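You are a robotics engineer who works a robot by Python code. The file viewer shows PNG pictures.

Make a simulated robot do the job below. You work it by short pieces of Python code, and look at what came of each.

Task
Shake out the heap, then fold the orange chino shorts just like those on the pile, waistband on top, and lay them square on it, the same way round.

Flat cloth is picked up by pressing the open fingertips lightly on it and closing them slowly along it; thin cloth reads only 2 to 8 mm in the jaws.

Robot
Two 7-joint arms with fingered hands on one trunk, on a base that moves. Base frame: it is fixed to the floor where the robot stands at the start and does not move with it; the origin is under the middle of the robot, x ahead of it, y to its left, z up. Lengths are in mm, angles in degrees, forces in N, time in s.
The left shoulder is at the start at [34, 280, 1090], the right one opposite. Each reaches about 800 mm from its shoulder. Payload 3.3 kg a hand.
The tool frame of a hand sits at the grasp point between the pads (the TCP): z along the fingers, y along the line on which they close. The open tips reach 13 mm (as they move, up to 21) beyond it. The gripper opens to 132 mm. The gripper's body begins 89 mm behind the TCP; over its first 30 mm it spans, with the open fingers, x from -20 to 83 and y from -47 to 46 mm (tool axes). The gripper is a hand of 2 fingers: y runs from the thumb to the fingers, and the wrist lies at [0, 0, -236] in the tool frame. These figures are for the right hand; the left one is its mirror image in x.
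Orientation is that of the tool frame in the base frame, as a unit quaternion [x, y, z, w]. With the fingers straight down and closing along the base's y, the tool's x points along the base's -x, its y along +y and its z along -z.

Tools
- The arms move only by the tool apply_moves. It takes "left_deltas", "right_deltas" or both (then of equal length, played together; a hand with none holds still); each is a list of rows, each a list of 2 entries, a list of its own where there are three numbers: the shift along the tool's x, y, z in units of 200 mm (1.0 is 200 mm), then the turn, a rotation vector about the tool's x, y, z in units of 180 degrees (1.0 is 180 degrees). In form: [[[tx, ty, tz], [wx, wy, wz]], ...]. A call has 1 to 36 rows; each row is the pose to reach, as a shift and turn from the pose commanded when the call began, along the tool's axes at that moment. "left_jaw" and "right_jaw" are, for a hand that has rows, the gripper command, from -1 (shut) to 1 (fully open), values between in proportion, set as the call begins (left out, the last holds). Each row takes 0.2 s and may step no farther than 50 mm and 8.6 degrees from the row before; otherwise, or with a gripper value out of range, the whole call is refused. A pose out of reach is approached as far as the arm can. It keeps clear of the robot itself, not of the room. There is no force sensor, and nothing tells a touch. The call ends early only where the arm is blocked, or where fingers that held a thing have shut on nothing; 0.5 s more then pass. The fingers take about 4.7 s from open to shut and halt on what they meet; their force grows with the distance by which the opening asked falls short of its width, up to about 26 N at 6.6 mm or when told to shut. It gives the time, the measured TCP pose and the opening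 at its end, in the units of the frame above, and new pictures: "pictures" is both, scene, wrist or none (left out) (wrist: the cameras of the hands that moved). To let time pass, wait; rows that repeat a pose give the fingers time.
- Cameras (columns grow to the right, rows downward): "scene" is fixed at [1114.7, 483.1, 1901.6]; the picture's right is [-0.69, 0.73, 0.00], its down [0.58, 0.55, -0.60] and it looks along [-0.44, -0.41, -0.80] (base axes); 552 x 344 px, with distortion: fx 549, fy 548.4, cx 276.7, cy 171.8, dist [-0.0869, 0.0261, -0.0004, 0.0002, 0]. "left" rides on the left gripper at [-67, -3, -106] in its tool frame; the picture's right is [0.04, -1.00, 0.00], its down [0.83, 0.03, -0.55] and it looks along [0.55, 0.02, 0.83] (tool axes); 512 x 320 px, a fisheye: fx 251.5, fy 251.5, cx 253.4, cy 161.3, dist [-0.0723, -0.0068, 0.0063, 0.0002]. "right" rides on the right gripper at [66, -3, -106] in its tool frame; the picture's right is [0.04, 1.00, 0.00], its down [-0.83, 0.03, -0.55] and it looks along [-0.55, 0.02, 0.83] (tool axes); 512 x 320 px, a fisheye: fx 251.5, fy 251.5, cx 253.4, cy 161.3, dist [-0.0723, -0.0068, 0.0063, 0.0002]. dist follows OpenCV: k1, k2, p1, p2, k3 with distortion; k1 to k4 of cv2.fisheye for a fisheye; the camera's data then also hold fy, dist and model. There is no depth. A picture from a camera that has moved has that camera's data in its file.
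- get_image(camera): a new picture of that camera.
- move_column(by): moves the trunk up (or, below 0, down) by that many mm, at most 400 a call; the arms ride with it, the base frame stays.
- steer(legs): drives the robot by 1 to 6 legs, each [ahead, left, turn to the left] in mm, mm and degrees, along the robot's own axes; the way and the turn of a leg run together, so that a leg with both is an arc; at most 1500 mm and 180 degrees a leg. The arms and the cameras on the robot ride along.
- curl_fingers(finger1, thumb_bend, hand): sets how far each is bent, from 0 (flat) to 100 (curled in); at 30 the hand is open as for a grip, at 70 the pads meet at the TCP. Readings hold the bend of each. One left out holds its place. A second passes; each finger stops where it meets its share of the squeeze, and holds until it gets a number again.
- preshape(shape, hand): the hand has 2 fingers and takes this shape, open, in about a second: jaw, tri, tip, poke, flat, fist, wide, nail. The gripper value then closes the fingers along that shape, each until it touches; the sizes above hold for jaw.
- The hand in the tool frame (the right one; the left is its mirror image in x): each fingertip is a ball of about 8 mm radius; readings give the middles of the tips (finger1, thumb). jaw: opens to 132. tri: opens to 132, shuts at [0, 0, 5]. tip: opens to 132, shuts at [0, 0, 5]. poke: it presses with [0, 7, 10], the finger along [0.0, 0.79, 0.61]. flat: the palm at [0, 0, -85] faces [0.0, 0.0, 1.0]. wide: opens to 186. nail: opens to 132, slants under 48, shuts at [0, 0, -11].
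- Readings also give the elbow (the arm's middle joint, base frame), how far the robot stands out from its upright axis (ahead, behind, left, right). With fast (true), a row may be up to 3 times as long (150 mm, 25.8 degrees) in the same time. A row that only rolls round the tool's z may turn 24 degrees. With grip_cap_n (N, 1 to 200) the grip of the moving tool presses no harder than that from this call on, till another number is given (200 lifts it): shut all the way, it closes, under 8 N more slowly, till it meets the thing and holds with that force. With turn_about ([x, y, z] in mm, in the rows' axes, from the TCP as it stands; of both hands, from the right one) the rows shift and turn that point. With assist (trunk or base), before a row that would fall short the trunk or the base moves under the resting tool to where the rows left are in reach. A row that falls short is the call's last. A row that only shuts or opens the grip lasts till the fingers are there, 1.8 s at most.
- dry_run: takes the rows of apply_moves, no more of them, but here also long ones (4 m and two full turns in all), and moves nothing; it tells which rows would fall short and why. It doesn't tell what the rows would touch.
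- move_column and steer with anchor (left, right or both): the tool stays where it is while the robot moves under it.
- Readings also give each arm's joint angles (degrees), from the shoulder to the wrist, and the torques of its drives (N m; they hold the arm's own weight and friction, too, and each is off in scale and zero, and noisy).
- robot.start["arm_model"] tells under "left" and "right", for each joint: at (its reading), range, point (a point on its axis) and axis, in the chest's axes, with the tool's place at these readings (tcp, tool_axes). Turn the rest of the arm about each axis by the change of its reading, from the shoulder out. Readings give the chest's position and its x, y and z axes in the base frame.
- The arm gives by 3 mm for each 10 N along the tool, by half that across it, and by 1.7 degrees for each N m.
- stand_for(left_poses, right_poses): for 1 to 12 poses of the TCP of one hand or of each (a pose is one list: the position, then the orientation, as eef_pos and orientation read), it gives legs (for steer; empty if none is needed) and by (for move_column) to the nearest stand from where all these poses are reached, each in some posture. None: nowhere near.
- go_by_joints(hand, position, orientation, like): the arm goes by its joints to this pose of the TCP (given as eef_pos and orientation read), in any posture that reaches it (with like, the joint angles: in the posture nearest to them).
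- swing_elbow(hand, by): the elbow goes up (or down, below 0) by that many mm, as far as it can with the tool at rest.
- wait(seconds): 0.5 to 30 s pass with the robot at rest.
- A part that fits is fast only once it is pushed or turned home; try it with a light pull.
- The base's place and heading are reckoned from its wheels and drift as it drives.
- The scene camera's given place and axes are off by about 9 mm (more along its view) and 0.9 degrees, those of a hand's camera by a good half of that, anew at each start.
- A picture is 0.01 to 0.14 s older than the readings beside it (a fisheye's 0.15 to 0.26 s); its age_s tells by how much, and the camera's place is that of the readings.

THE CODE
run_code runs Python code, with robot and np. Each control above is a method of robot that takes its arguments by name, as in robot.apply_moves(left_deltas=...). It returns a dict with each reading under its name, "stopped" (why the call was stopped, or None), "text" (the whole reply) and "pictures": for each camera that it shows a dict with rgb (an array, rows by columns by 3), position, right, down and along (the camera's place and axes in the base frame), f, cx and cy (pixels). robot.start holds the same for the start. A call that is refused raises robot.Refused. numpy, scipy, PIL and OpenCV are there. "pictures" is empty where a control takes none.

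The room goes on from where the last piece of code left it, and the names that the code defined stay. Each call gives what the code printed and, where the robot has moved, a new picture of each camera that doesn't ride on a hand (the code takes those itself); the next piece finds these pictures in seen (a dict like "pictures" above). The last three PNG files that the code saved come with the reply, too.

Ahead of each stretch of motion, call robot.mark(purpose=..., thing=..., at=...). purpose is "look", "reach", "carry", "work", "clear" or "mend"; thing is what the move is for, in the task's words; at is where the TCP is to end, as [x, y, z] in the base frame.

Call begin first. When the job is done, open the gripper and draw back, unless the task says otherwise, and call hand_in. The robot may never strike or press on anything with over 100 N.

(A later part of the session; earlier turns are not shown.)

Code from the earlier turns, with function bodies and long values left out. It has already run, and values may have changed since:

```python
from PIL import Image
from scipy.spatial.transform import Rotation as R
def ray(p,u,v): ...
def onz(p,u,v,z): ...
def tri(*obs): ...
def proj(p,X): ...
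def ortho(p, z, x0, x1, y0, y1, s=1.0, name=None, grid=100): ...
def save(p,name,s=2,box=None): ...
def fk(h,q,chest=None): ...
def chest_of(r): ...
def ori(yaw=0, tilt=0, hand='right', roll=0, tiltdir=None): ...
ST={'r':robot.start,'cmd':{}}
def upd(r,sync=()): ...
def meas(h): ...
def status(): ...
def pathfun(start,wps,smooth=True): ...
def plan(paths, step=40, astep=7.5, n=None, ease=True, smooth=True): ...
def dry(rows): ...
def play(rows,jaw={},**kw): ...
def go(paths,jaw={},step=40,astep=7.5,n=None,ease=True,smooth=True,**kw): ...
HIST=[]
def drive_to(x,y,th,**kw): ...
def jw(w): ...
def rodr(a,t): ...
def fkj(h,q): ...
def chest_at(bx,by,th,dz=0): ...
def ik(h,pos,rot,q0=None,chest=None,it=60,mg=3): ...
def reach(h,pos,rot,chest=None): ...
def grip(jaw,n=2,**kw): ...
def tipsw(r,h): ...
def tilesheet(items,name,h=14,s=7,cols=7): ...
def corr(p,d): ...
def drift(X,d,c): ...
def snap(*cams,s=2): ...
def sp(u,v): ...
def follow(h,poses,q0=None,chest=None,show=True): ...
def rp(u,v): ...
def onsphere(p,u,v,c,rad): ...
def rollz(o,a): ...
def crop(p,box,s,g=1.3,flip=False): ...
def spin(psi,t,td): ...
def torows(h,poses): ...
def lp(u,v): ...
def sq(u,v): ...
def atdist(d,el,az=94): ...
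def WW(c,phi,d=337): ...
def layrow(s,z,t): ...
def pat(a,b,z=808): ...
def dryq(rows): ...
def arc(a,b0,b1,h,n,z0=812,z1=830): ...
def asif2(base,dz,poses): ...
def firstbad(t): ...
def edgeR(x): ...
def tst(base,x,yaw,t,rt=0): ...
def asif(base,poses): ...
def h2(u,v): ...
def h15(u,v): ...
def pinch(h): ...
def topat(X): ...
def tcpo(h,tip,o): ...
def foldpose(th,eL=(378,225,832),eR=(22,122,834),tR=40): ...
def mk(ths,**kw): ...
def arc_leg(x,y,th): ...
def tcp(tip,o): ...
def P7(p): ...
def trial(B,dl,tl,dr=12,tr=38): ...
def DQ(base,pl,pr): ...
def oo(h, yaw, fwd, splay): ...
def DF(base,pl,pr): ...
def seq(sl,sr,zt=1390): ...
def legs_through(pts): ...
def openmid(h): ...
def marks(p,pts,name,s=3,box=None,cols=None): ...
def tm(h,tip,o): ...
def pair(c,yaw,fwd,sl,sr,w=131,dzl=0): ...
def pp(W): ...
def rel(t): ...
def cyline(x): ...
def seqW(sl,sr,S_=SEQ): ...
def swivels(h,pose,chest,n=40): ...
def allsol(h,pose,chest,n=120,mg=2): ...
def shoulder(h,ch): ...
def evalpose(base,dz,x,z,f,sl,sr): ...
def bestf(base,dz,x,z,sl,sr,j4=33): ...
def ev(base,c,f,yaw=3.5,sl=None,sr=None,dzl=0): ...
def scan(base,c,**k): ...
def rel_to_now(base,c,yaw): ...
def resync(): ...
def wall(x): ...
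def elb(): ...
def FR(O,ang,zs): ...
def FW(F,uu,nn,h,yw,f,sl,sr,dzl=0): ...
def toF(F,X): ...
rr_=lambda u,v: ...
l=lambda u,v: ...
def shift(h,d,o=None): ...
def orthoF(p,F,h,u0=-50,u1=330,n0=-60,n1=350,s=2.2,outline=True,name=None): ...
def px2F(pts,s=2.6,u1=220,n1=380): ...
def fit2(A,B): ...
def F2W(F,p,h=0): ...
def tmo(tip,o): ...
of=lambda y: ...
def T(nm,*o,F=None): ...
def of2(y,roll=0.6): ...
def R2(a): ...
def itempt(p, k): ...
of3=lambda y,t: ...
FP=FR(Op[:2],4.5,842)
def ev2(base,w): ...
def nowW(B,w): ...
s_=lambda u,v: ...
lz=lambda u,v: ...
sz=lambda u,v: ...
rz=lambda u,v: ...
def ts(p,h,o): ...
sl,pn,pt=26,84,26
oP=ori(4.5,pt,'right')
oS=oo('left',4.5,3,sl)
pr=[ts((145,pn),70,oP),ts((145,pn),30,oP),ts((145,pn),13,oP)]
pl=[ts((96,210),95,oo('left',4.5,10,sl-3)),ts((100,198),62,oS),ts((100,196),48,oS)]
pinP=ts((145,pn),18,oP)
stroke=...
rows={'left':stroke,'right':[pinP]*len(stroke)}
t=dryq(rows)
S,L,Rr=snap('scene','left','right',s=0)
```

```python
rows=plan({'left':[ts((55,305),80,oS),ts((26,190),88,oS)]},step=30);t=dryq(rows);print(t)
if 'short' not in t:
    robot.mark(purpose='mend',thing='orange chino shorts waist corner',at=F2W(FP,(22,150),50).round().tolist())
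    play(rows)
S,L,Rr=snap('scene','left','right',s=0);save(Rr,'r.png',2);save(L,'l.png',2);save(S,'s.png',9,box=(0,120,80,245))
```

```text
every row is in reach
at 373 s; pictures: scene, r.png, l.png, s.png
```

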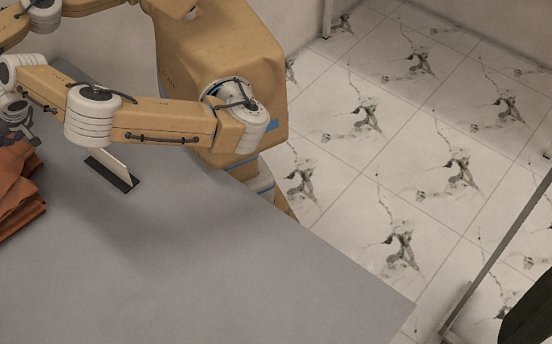

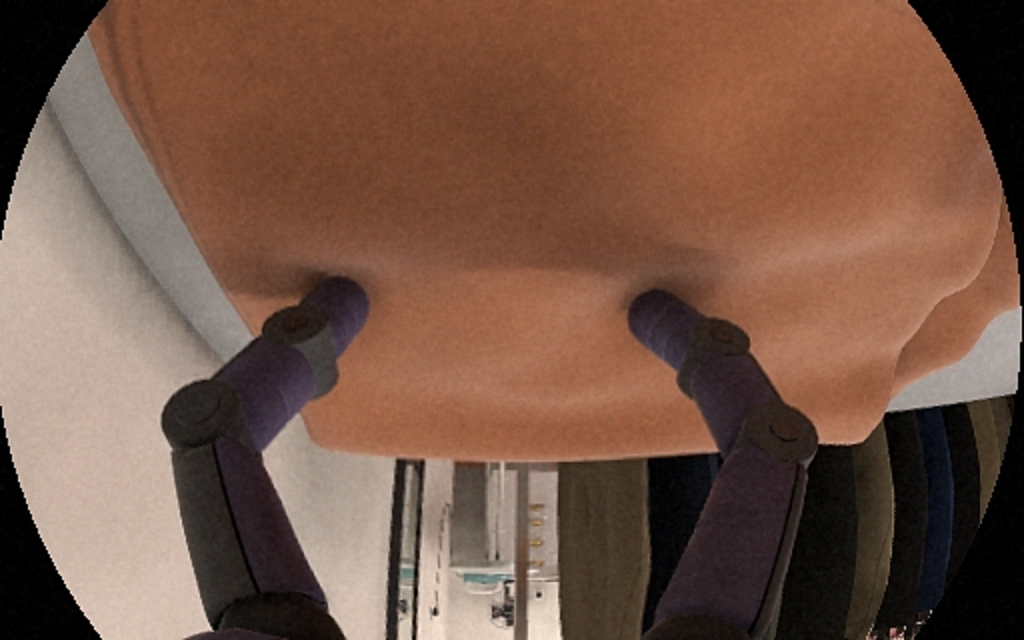

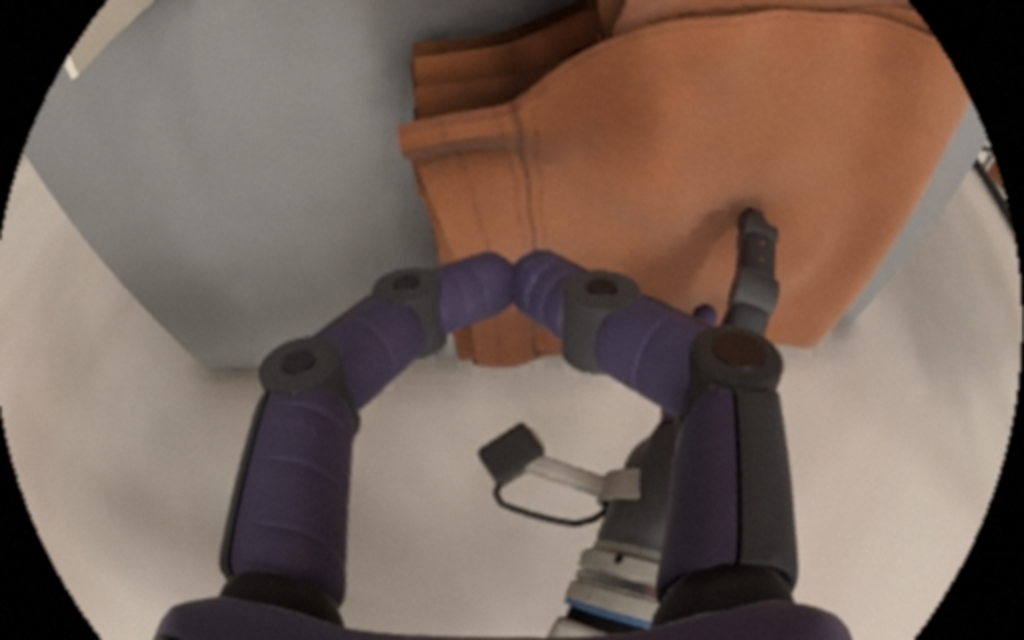

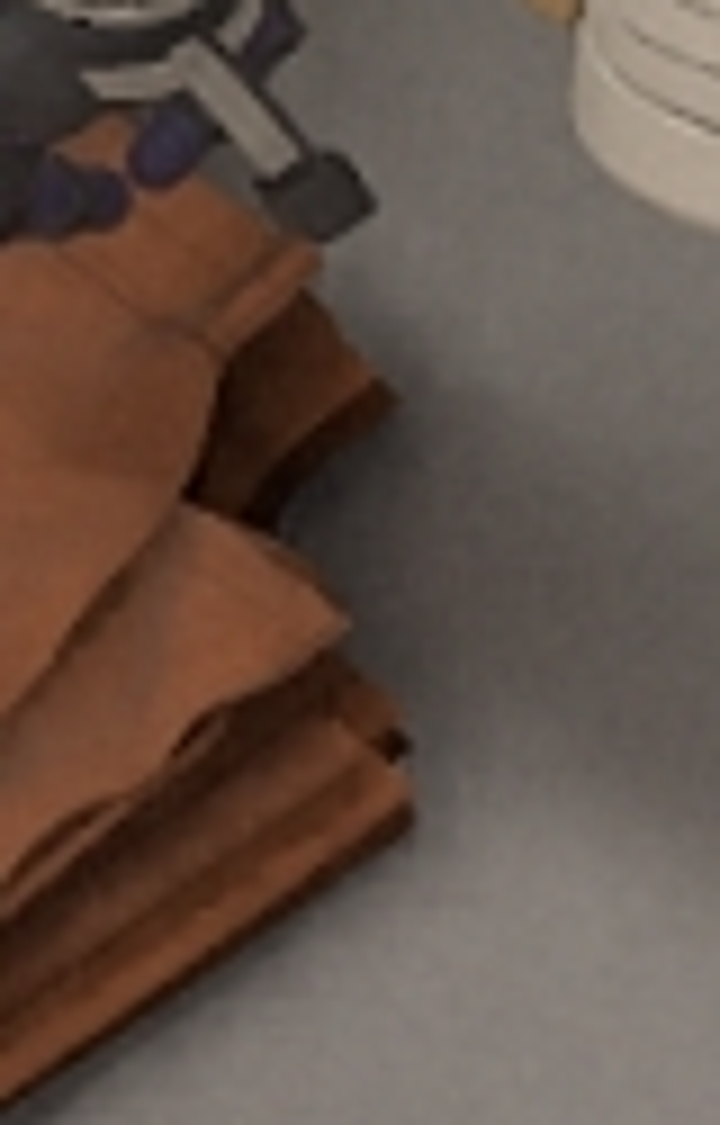

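```python
Sx=[p for c,p in HIST if c=='scene']
kw2=dict(u0=-30,u1=220,n0=100,n1=370,s=3.2,outline=False)
a=orthoF(Sx[-4],FP,0,**kw2);b=orthoF(S,FP,0,**kw2)
Image.fromarray(a).save('o1.png');Image.fromarray(b).save('o2.png')
```

```text
at 373 s; pictures: o1.png, o2.png
```

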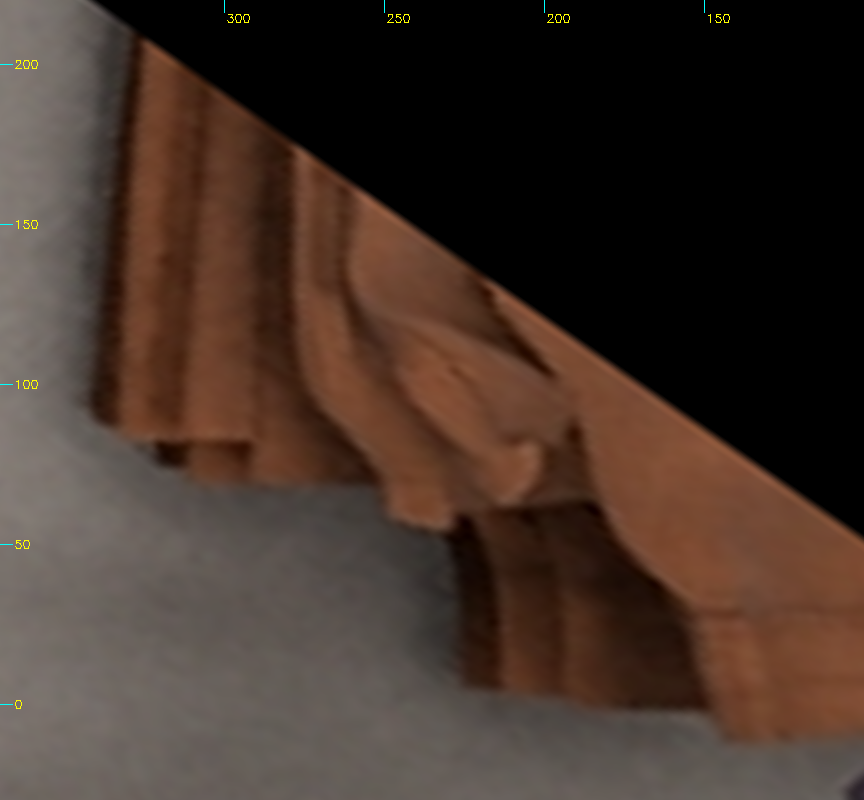

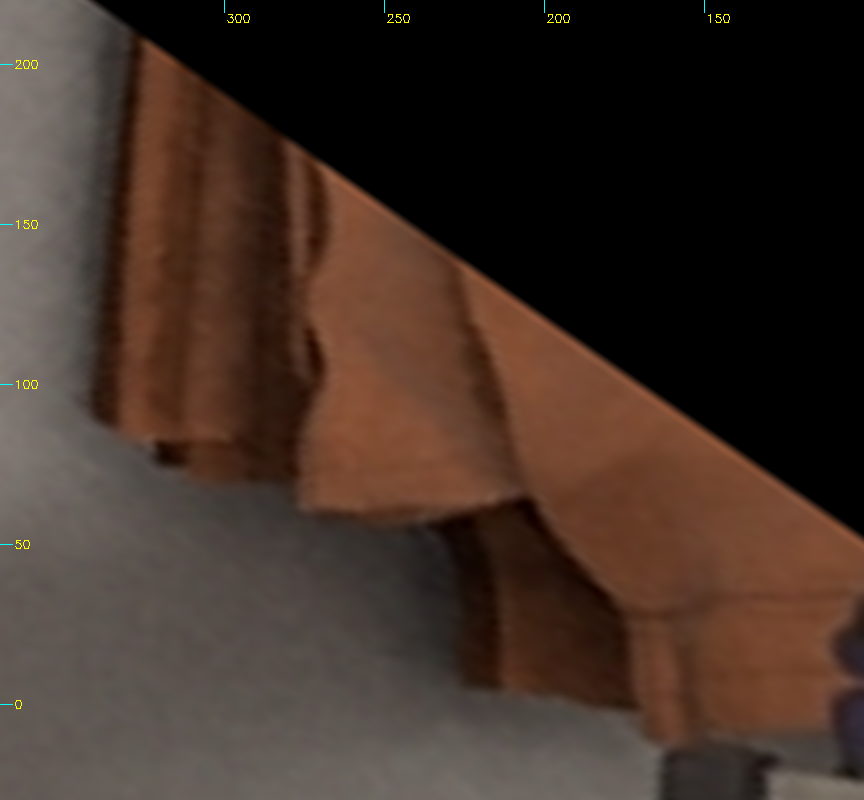

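```python
sz=lambda u,v:(S,u/9-.5,120+v/9-.5)
T('waist corner',l(400,128),sz(321,262));T('seam end',l(513,103),sz(218,355))
for z in(860,866,872): print(z,'waist right',toF(FP,onz(*l(472,365),z)),'seam right',toF(FP,onz(*l(535,356),z)),'far right',toF(FP,onz(*l(808,347),z)))
print('right side from right cam',[toF(FP,onz(*rr_(u,v),866)) for u,v in((90,35),(130,130),(200,245),(310,440))])
Rprev=[p for c,p in HIST if c=='right'][-3];print('before',[toF(FP,onz(Rprev,u/2,v/2,866)) for u,v in((82,45),(125,150),(200,258),(313,440))])
save(L,'l.png',6,box=(180,0,330,200))
```

```text
waist corner [ 893.2 -518.9  875.8] [ -3. 199.  34.] [1.5, 1.5]
seam end [ 929.6 -517.5  867.7] [ 34. 198.  26.] [1.9, 1.9]
860 waist right [-0. -9. 18.] seam right [42. -2. 18.] far right [277. -35.  18.]
866 waist right [ 1.  4. 24.] seam right [42. 10. 24.] far right [267. -21.  24.]
872 waist right [ 2. 16. 30.] seam right [41. 22. 30.] far right [257.  -8.  30.]
right side from right cam [array([54.,  7., 24.]), array([80.,  8., 24.]), array([120.,  10.,  24.]), array([285., -12.,  24.])]
before [array([55.,  5., 24.]), array([84.,  4., 24.]), array([124.,   8.,  24.]), array([285., -10.,  24.])]
at 373 s; pictures: l.png
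```

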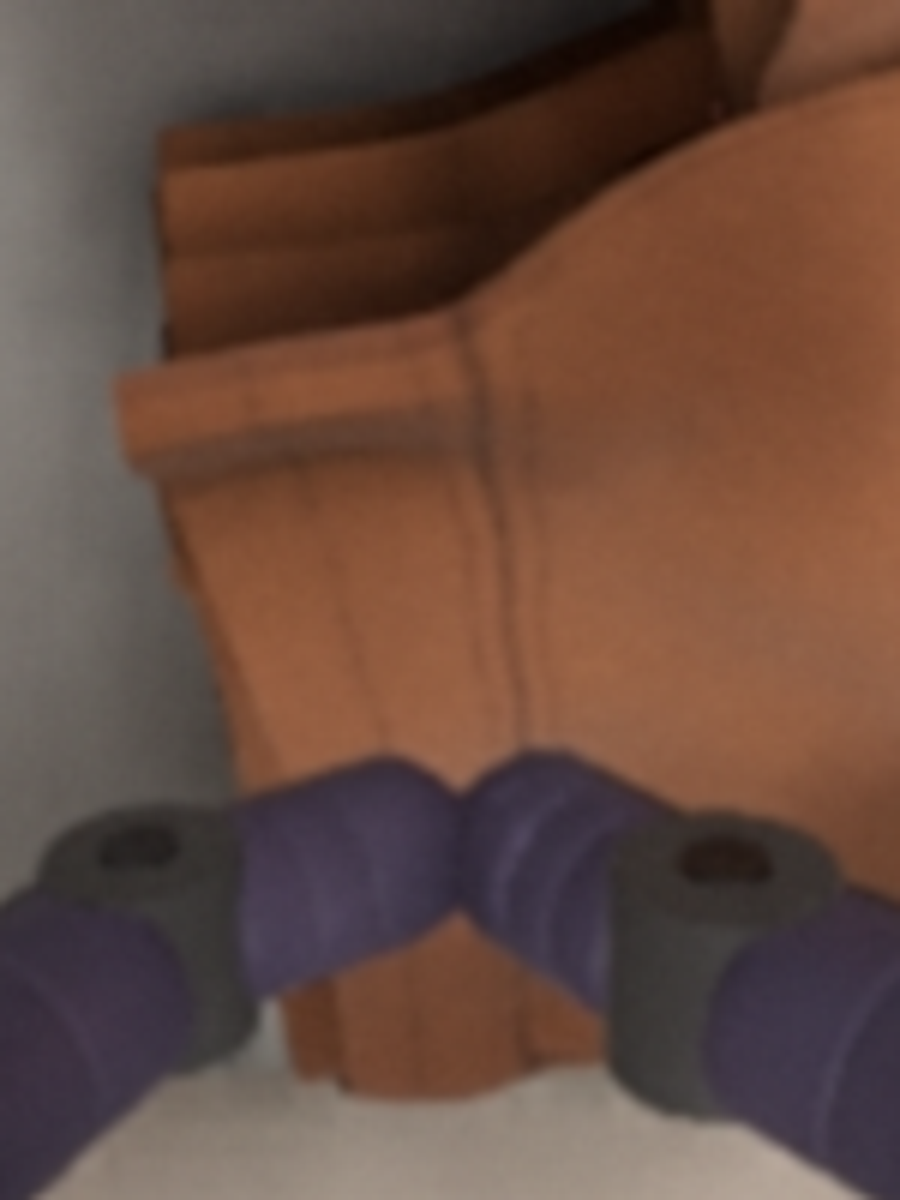

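```python
pr=[ts((145,pn),55,oP),ts((75,105),200,ori(4.5,27,'right'))]
pl=[ts((24,205),115,oS),ts((60,330),190,oo('left',4.5,20,20))]
rows=plan({'left':pl,'right':pr},step=30,astep=5);t=dryq(rows);print(len(rows['left']),t)
q,_=follow('right',rows['right'])
if 'short' not in t:
    robot.mark(purpose='clear',thing='orange chino shorts',at=F2W(FP,(75,105),200).round().tolist())
    play(rows,jaw={'left':1.0,'right':1.0});status();elb()
S,L,Rr=snap('scene','left','right',s=0);save(Rr,'r.png',2);save(L,'l.png',2);save(S,'s.png',9,box=(0,110,80,245))
```

```text
9 every row is in reach
right end q [126.   4. -96.  51. -82.  17.  26.] maxerr 0.1 elbow y -668.0 -610.0
left [943.9, -382.0, 1036.2] cmd [ 943.1 -382.2 1036.2] w 130.8 q [ 140.   17. -101.  101.  -70.   18.   21.] tips [[-0.1, 74.1, 4.6], [0.3, -74.1, 5.0]]
right [975.9, -606.4, 1046.5] cmd [ 975.6 -606.6 1046.5] w 132.0 q [ 131.    5. -108.   58.  -73.   26.   34.] tips [[0.6, 73.7, 4.8], [0.5, -74.8, 4.9]]
t 378.2 stopped None base [484.3, -309.7, -20.5] chest [500.9, -318.3, 1089.2] [0.9352, -0.3472, -0.0696]
right elbow [640.0, -668.0, 1260.0] to wall 188 pinches [ 946. -384. 1032.] [ 978. -607. 1042.]
at 378 s; pictures: scene, r.png, l.png, s.png
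```

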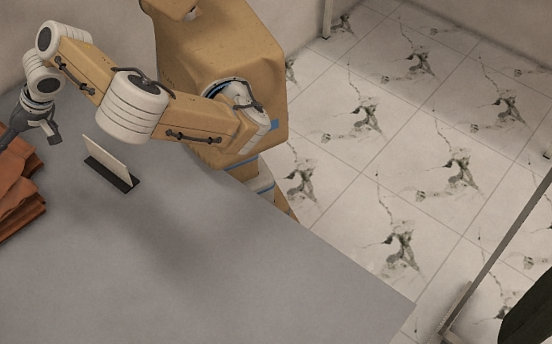

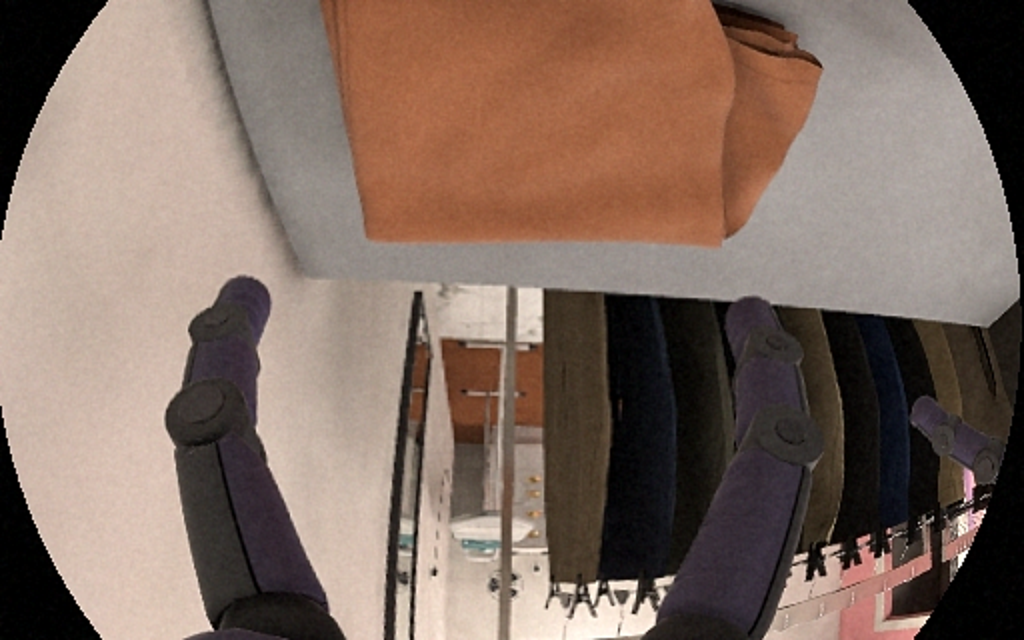

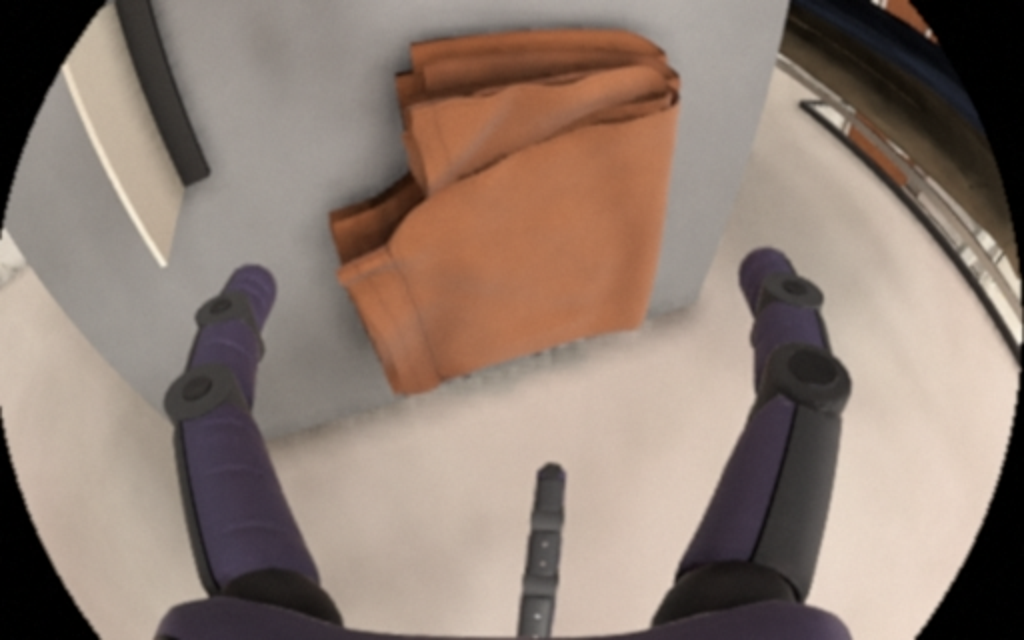

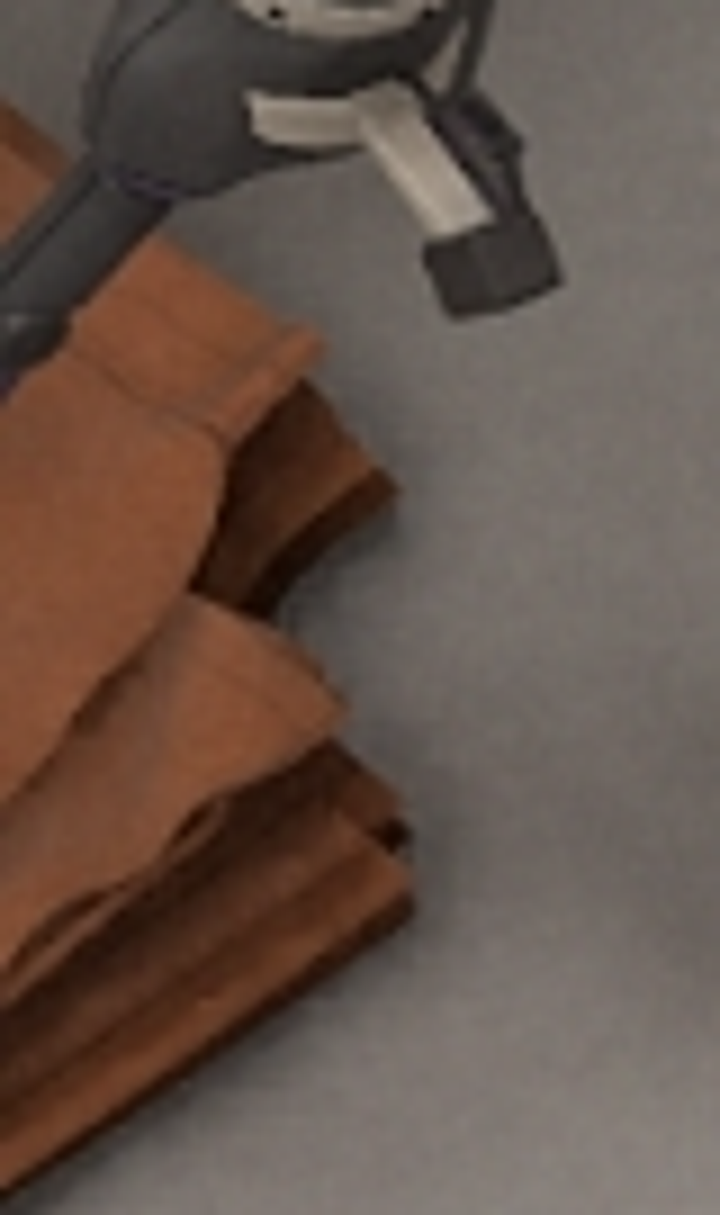

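```python
T('hem corner',rr_(823,69),l(410,108));T('far left',rr_(721,247),l(676,108));T('far right',rr_(367,238),l(641,328))
robot.mark(purpose='clear',thing='orange chino shorts',at=[775,-600,1046])
r=robot.steer(legs=legs_through([(285,-305,-20.5)]));upd(r);print(r['stopped']);resync();status()
S,L,Rr=snap('scene','left','right',s=0)
save(Rr,'r.png',4,box=(130,0,400,170));save(S,'scene.png',2)
orthoF(Rr,FP,24,name='o1.png');
```

```text
hem corner [ 953.1 -418.2  865.5] [ 65. 295.  24.] [1.4, 1.4]
far left [1120.6 -427.7  884.2] [231. 272.  42.] [0.1, 0.1]
far right [1164.1 -693.6  877.2] [254.   4.  35.] [1.3, 1.3]
None
left [743.8, -377.6, 1036.0] cmd [ 743.8 -377.6 1036. ] w 130.8 q [ 140.   17. -101.  101.  -70.   18.   20.] tips [[-0.1, 74.1, 4.6], [0.3, -74.1, 5.0]]
right [775.1, -601.8, 1045.7] cmd [ 775.1 -601.8 1045.7] w 132.0 q [ 131.    5. -108.   58.  -73.   26.   34.] tips [[0.6, 73.7, 4.8], [0.5, -74.8, 4.9]]
t 380.4 stopped None base [282.1, -309.6, -20.6] chest [300.9, -313.0, 1089.2] [0.9345, -0.349, -0.0698]
at 380 s; pictures: scene, r.png, scene.png, o1.png
```

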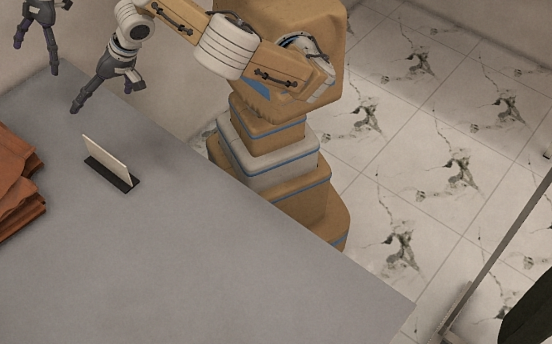

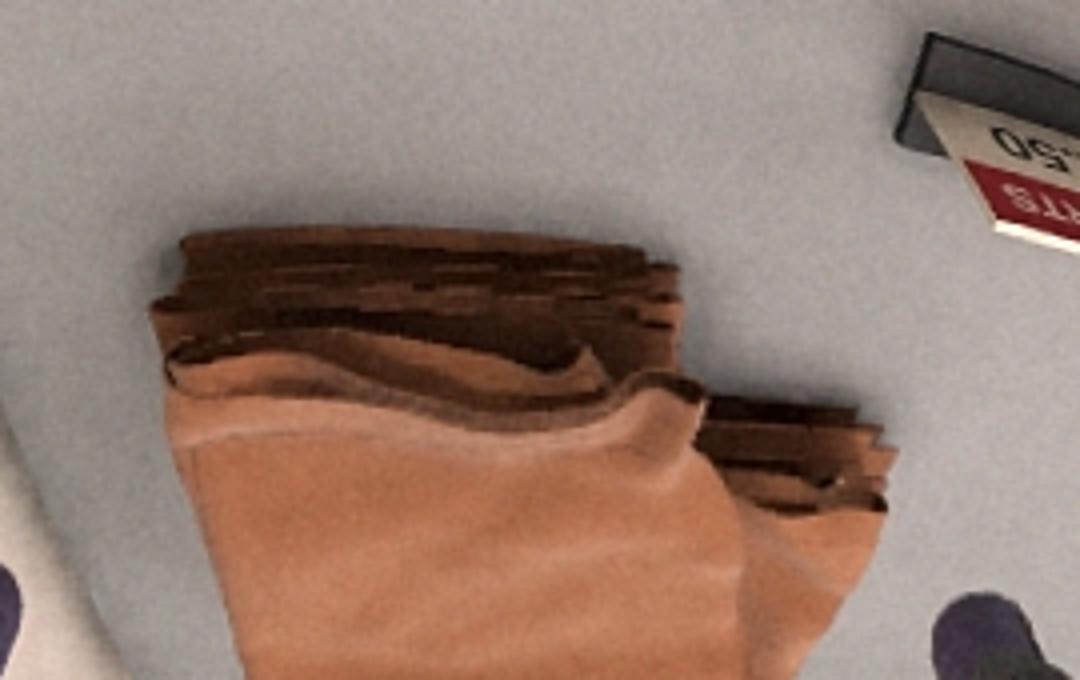

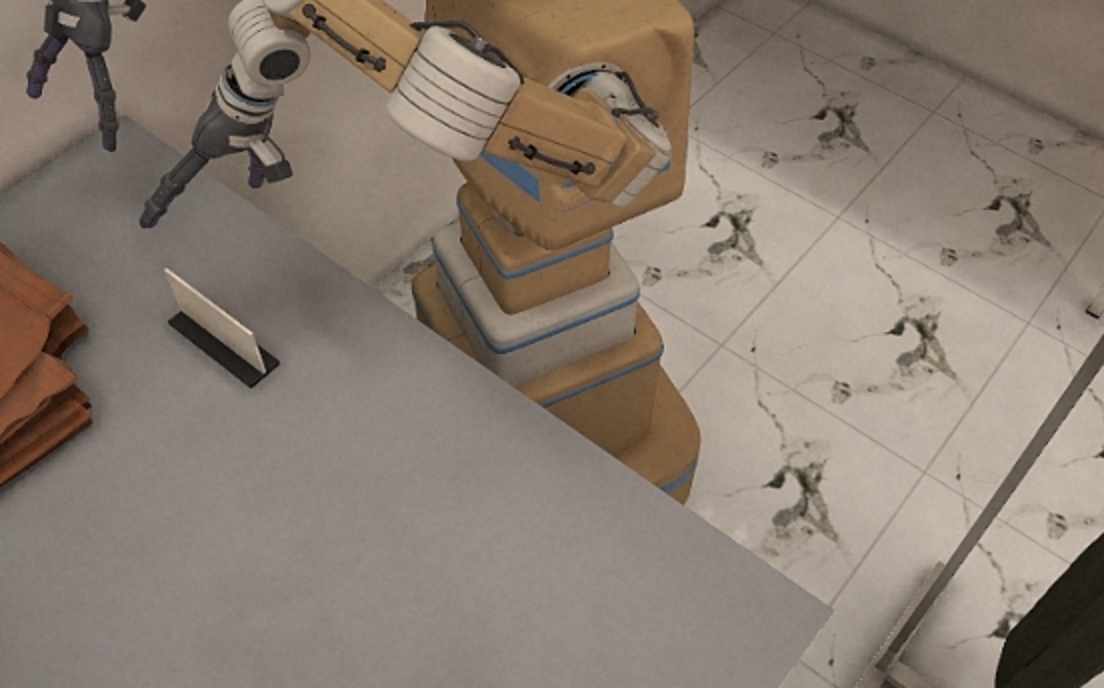

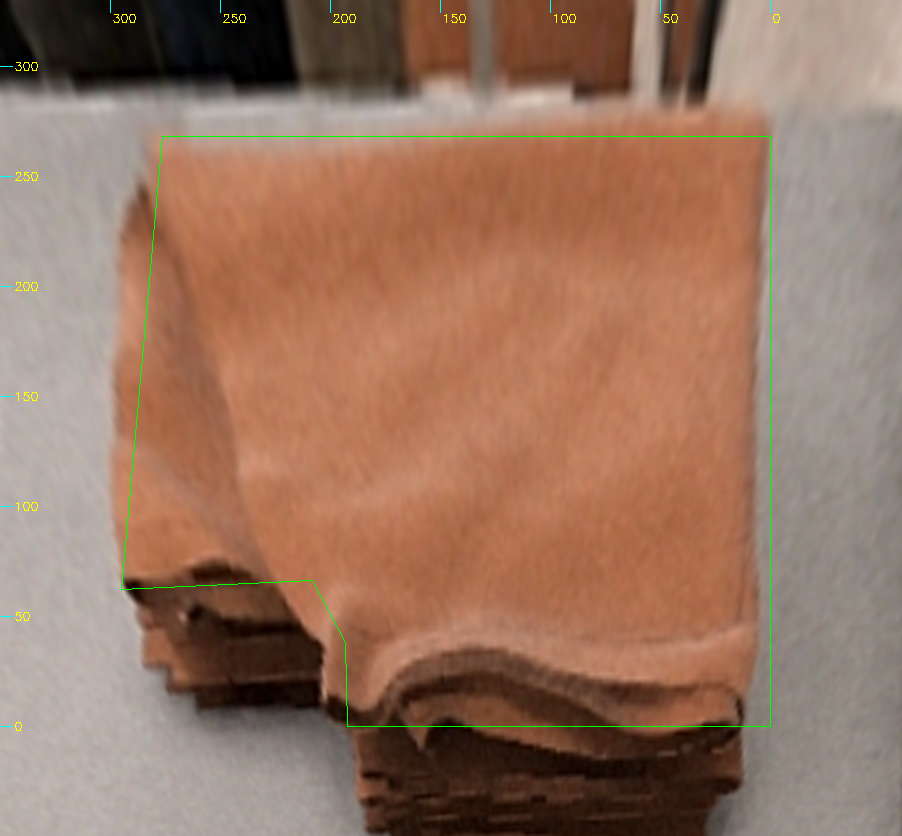

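```python
def atu(p,u,v,uu):
    o,d=ray(p,u,v);s=(uu-(o-FP['O'])@FP['u'])/(d@FP['u']);return toF(FP,o+s*d)
rz=lambda u,v:(Rr,130+u/4-.5,v/4-.5)
print('top edge',[atu(*rz(u,v),5).tolist() for u,v in((175,385),(300,395),(400,412),(500,435),(600,420),(650,388),(700,405))])
print('low edge',[atu(*rz(u,v),-3).tolist() for u,v in((220,355),(340,332),(450,352),(550,372),(585,345))])
print('pile top edge',[atu(*rz(u,v),0).tolist() for u,v in((155,315),(400,305),(675,328))])
for tau in(38,42,46):
    oI=ori(4.5,tau,'right')
    rows=plan({'right':[ts((10,120),95,oI),ts((22,120),17,oI)]},step=30,astep=6);print(tau,len(rows['right']),dryq(rows));follow('right',rows['right'])
```

```text
top edge [[5.0, 18.0, 31.0], [5.0, 64.0, 36.0], [5.0, 98.0, 44.0], [5.0, 131.0, 52.0], [5.0, 164.0, 43.0], [5.0, 182.0, 27.0], [5.0, 199.0, 33.0]]
low edge [[-3.0, 35.0, 24.0], [-3.0, 75.0, 13.0], [-3.0, 114.0, 22.0], [-3.0, 147.0, 30.0], [-3.0, 159.0, 15.0]]
pile top edge [[0.0, 3.0, -2.0], [0.0, 94.0, -5.0], [-0.0, 193.0, -1.0]]
38 10 every row is in reach
right end q [  97.  -17. -146.   15.  -27.   34.   48.] maxerr 2.6 elbow y -651.0 -583.0
42 10 every row is in reach
right end q [  98.  -11. -121.   23.  -37.   16.   29.] maxerr 0.0 elbow y -654.0 -605.0
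46 10 every row is in reach
right end q [  99.   -3. -115.   39.  -34.    4.   29.] maxerr 0.0 elbow y -657.0 -639.0
at 380 s; pictures: scene
```

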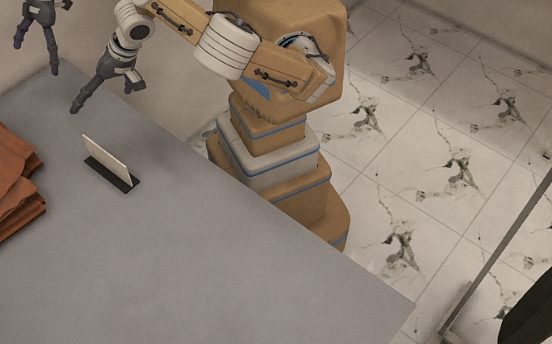

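```python
robot.mark(purpose='mend',thing='orange chino shorts waistband',at=F2W(FP,(22,118),18).round().tolist())
r=robot.curl_fingers(finger1=76,hand='right');upd(r);print(r['right_fingertips'],r['right_bend'])
oI=R.from_euler('z',4.5,degrees=True)*R.from_euler('x',0.5,degrees=True)*ori(0,44,'right')
rows=plan({'right':[ts((14,118),100,oI),ts((22,118),50,oI),ts((22,118),19,oI)]},step=26,astep=6);t=dryq(rows);print(len(rows['right']),t)
if 'short' not in t: play(rows);status()
print([toF(FP,t_) for t_ in tipsw(ST['r'],'right')])
S,L,Rr=snap('scene','left','right',s=0);save(Rr,'r.png',2);save(S,'s.png',8,box=(0,100,90,245))
```

```text
[[1.2, -0.3, -1.7], [0.1, -74.7, 4.3]] [75.0, 32.0]
12 every row is in reach
left [743.3, -377.2, 1036.4] cmd [ 743.8 -377.6 1036. ] w 130.8 q [ 140.   17. -101.  101.  -70.   18.   21.] tips [[-0.1, 74.1, 4.6], [0.3, -74.1, 5.0]]
right [921.9, -597.2, 865.8] cmd [ 920.6 -597.9  864.6] w 58.4 q [  99.   -5. -114.   33.  -38.    7.   26.] tips [[0.2, -2.9, -1.4], [0.1, -74.7, 4.3]]
t 384.3 stopped None base [282.1, -309.6, -20.6] chest [300.8, -312.7, 1089.3] [0.9345, -0.3491, -0.0695]
[array([ 19., 116.,  25.]), array([23., 44., 20.])]
at 384 s; pictures: scene, r.png, s.png
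```

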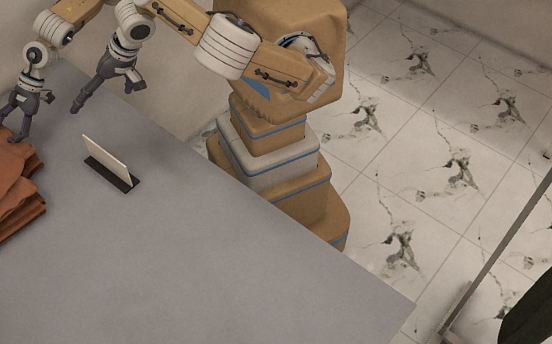

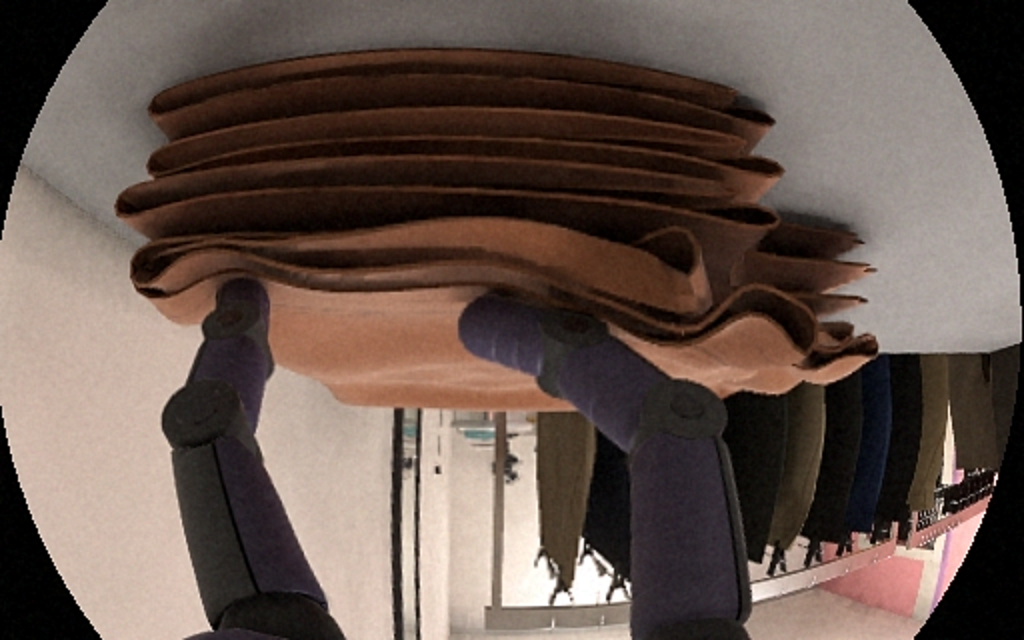

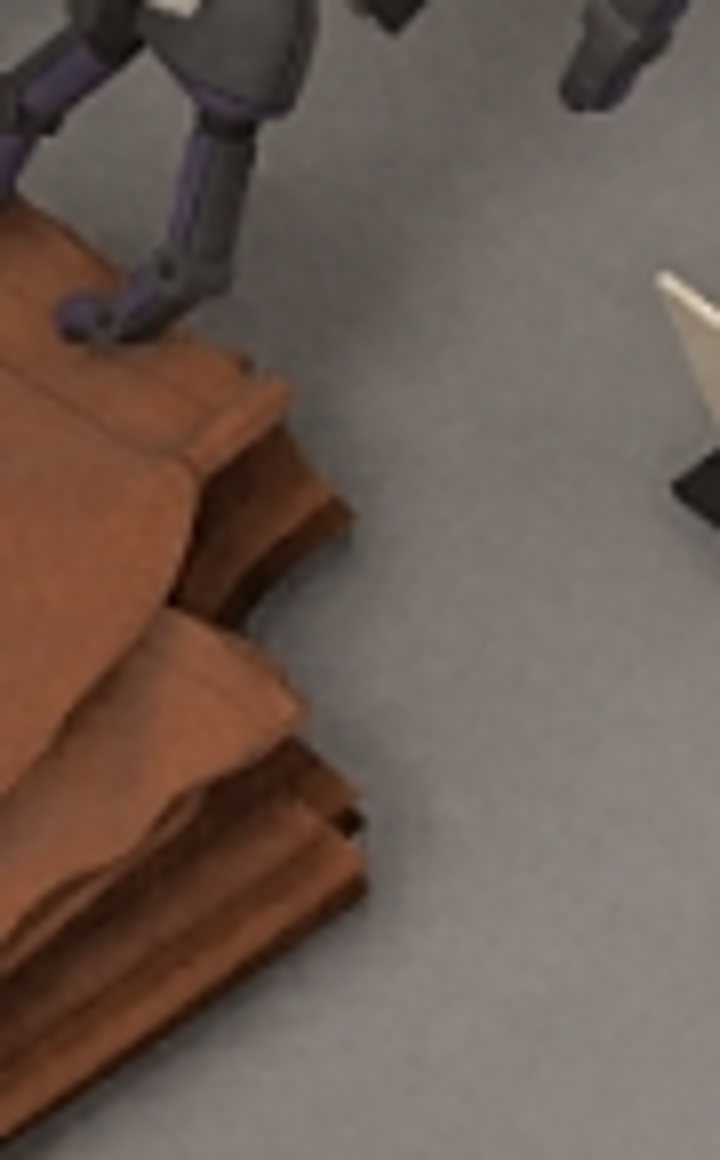

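```python
oI2=R.from_euler('z',4.5,degrees=True)*R.from_euler('x',0.8,degrees=True)*ori(0,44,'right')
play({'right':[ts((21,118),17,oI2)]})
r=robot.curl_fingers(finger1=27,hand='right');upd(r);status()
print([toF(FP,t_) for t_ in tipsw(ST['r'],'right')])
S,L,Rr=snap('scene','left','right',s=0);save(Rr,'r.png',2);save(S,'s.png',8,box=(0,100,90,245))
```

```text
left [743.7, -377.3, 1036.0] cmd [ 743.8 -377.6 1036. ] w 130.8 q [ 140.   17. -101.  101.  -70.   18.   20.] tips [[-0.1, 74.1, 4.6], [0.3, -74.1, 5.0]]
right [921.4, -597.9, 865.3] cmd [ 919.6 -598.   862.6] w 128.2 q [  99.   -4. -113.   35.  -37.    7.   26.] tips [[0.2, 66.7, 6.3], [0.3, -75.9, 4.3]]
t 386.1 stopped None base [282.1, -309.6, -20.6] chest [300.7, -312.7, 1089.2] [0.9345, -0.349, -0.0696]
[array([ 24., 185.,  19.]), array([22., 43., 19.])]
at 386 s; pictures: scene, r.png, s.png
```

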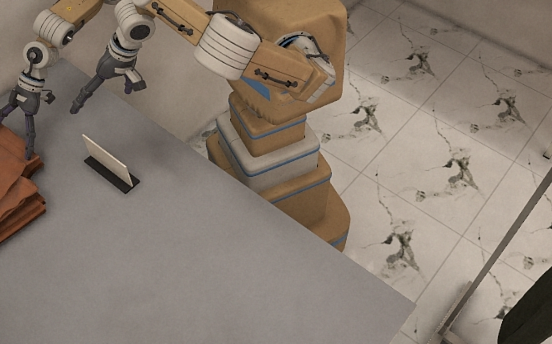

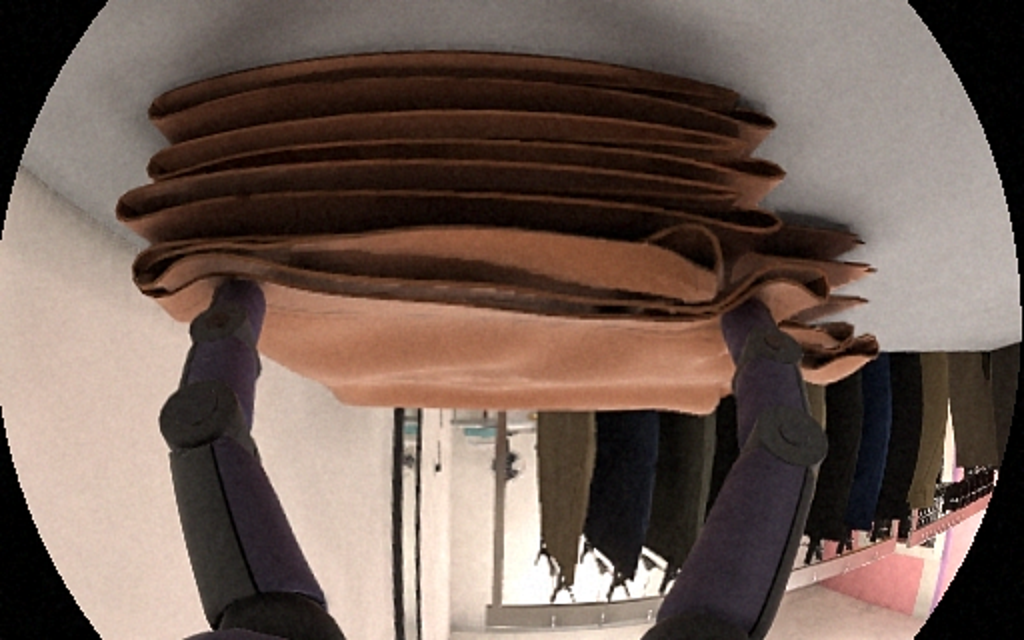

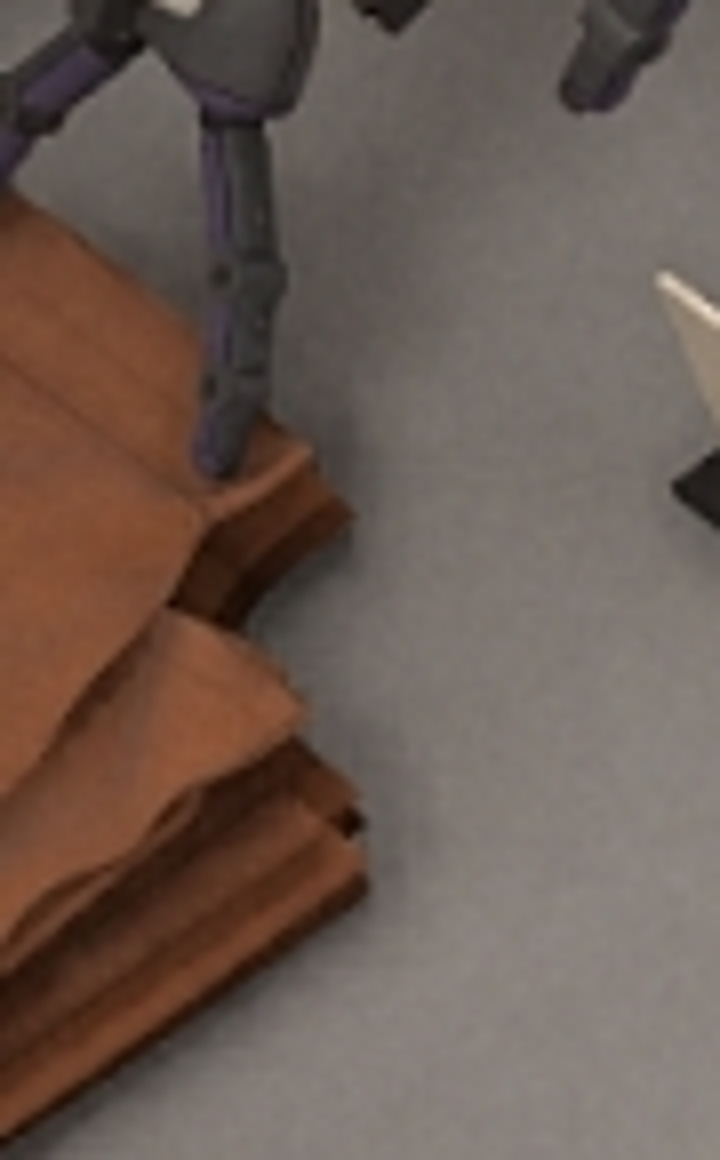

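```python
robot.mark(purpose='clear',thing='orange chino shorts',at=[790,-600,1010])
rows=plan({'right':[ts((19,118),45,oI2),ts((-20,118),85,oI2)]},step=22);t=dryq(rows);print(t)
if 'short' not in t: play(rows)
S,L,Rr=snap('scene','left','right',s=0);save(Rr,'r.png',3,box=(70,0,440,230));save(S,'s.png',8,box=(0,100,90,245))
```

```text
every row is in reach
at 388 s; pictures: scene, r.png, s.png
```

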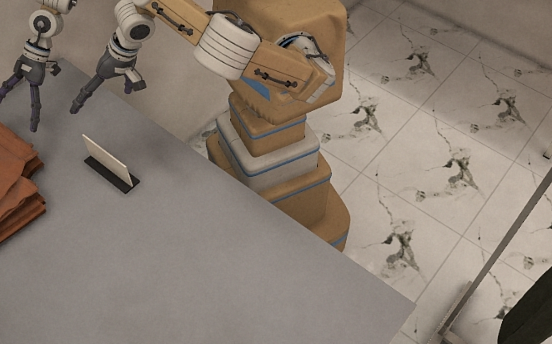

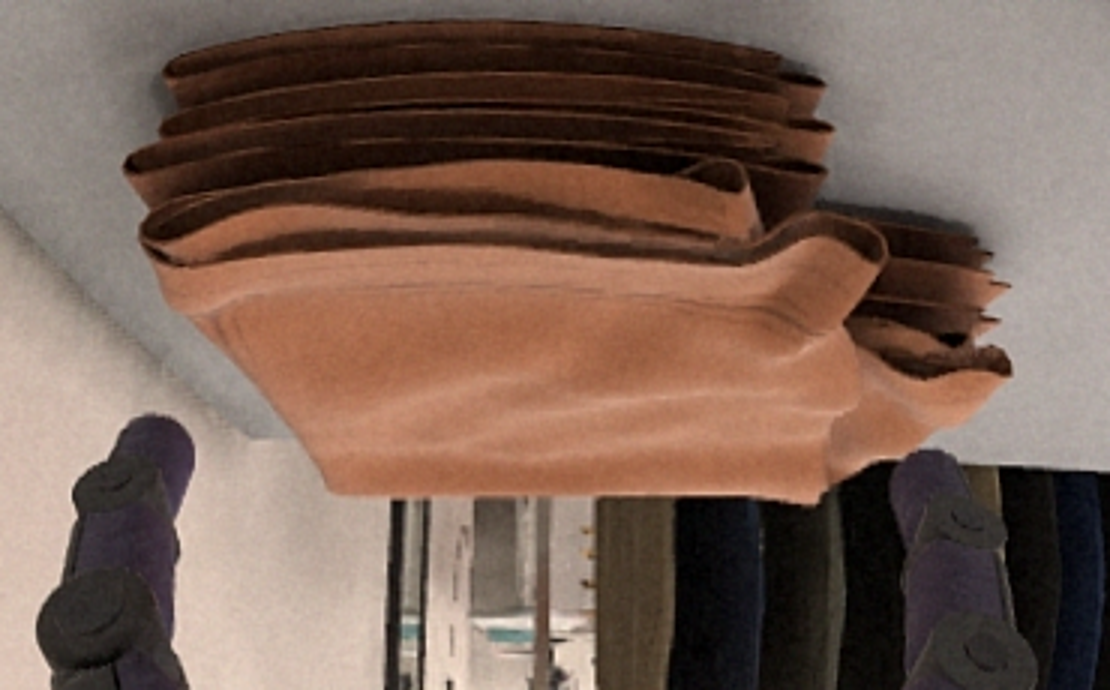

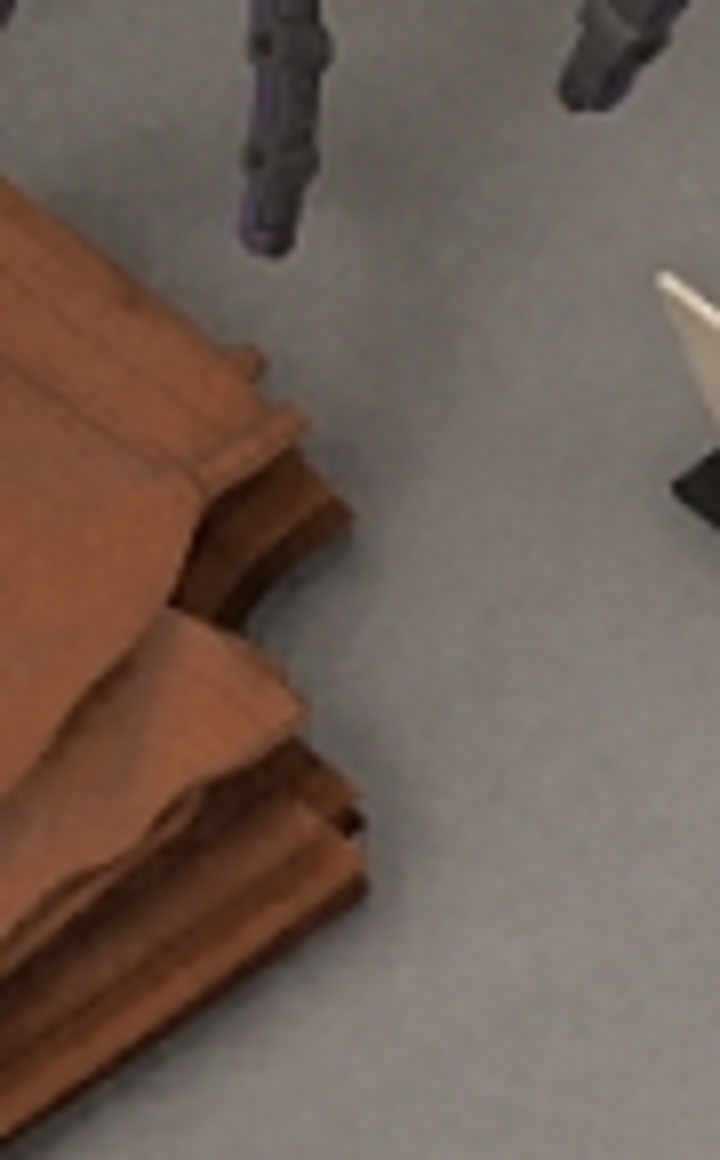

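```python
rz=lambda u,v:(Rr,70+u/3-.5,v/3-.5)
print('top edge',[atu(*rz(u,v),2).tolist() for u,v in((180,265),(300,250),(450,243),(600,255),(740,265),(820,237),(885,255))])
rows=plan({'right':[ts((-130,125),205,ori(4.5,27,'right'))]},step=32,astep=6);t=dryq(rows);print(t);follow('right',rows['right'])
if 'short' not in t: play(rows,jaw={'right':1.0});status();elb()
S,L,Rr=snap('scene','left','right',s=0)
orthoF(Rr,FP,26,name='o1.png')
st=robot.start['pictures']['scene']['rgb']
Image.fromarray(np.hstack([st[100:260,:160],S['rgb'][100:260,:160]])).resize((1120,560),Image.BICUBIC).save('cmp.png')
```

```text
top edge [[2.0, 28.0, 31.0], [2.0, 61.0, 29.0], [2.0, 97.0, 29.0], [2.0, 132.0, 31.0], [2.0, 165.0, 31.0], [2.0, 187.0, 20.0], [2.0, 206.0, 23.0]]
every row is in reach
right end q [ 132.    6. -108.   59.  -73.   26.   34.] maxerr 0.0 elbow y -693.0 -665.0
left [743.7, -377.6, 1035.9] cmd [ 743.8 -377.6 1036. ] w 130.8 q [ 140.   17. -101.  101.  -70.   18.   20.] tips [[-0.1, 74.1, 4.6], [0.3, -74.1, 5.0]]
right [770.0, -603.0, 1052.4] cmd [ 769.7 -602.7 1051.5] w 131.8 q [ 133.    6. -109.   61.  -72.   27.   35.] tips [[0.1, 74.4, 5.1], [0.1, -75.1, 4.5]]
t 390.4 stopped None base [282.1, -309.6, -20.6] chest [300.7, -313.0, 1089.4] [0.9345, -0.349, -0.0696]
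right elbow [433.0, -668.0, 1267.0] to wall 200 pinches [ 745. -379. 1032.] [ 772. -603. 1048.]
at 390 s; pictures: scene, o1.png, cmp.png
```

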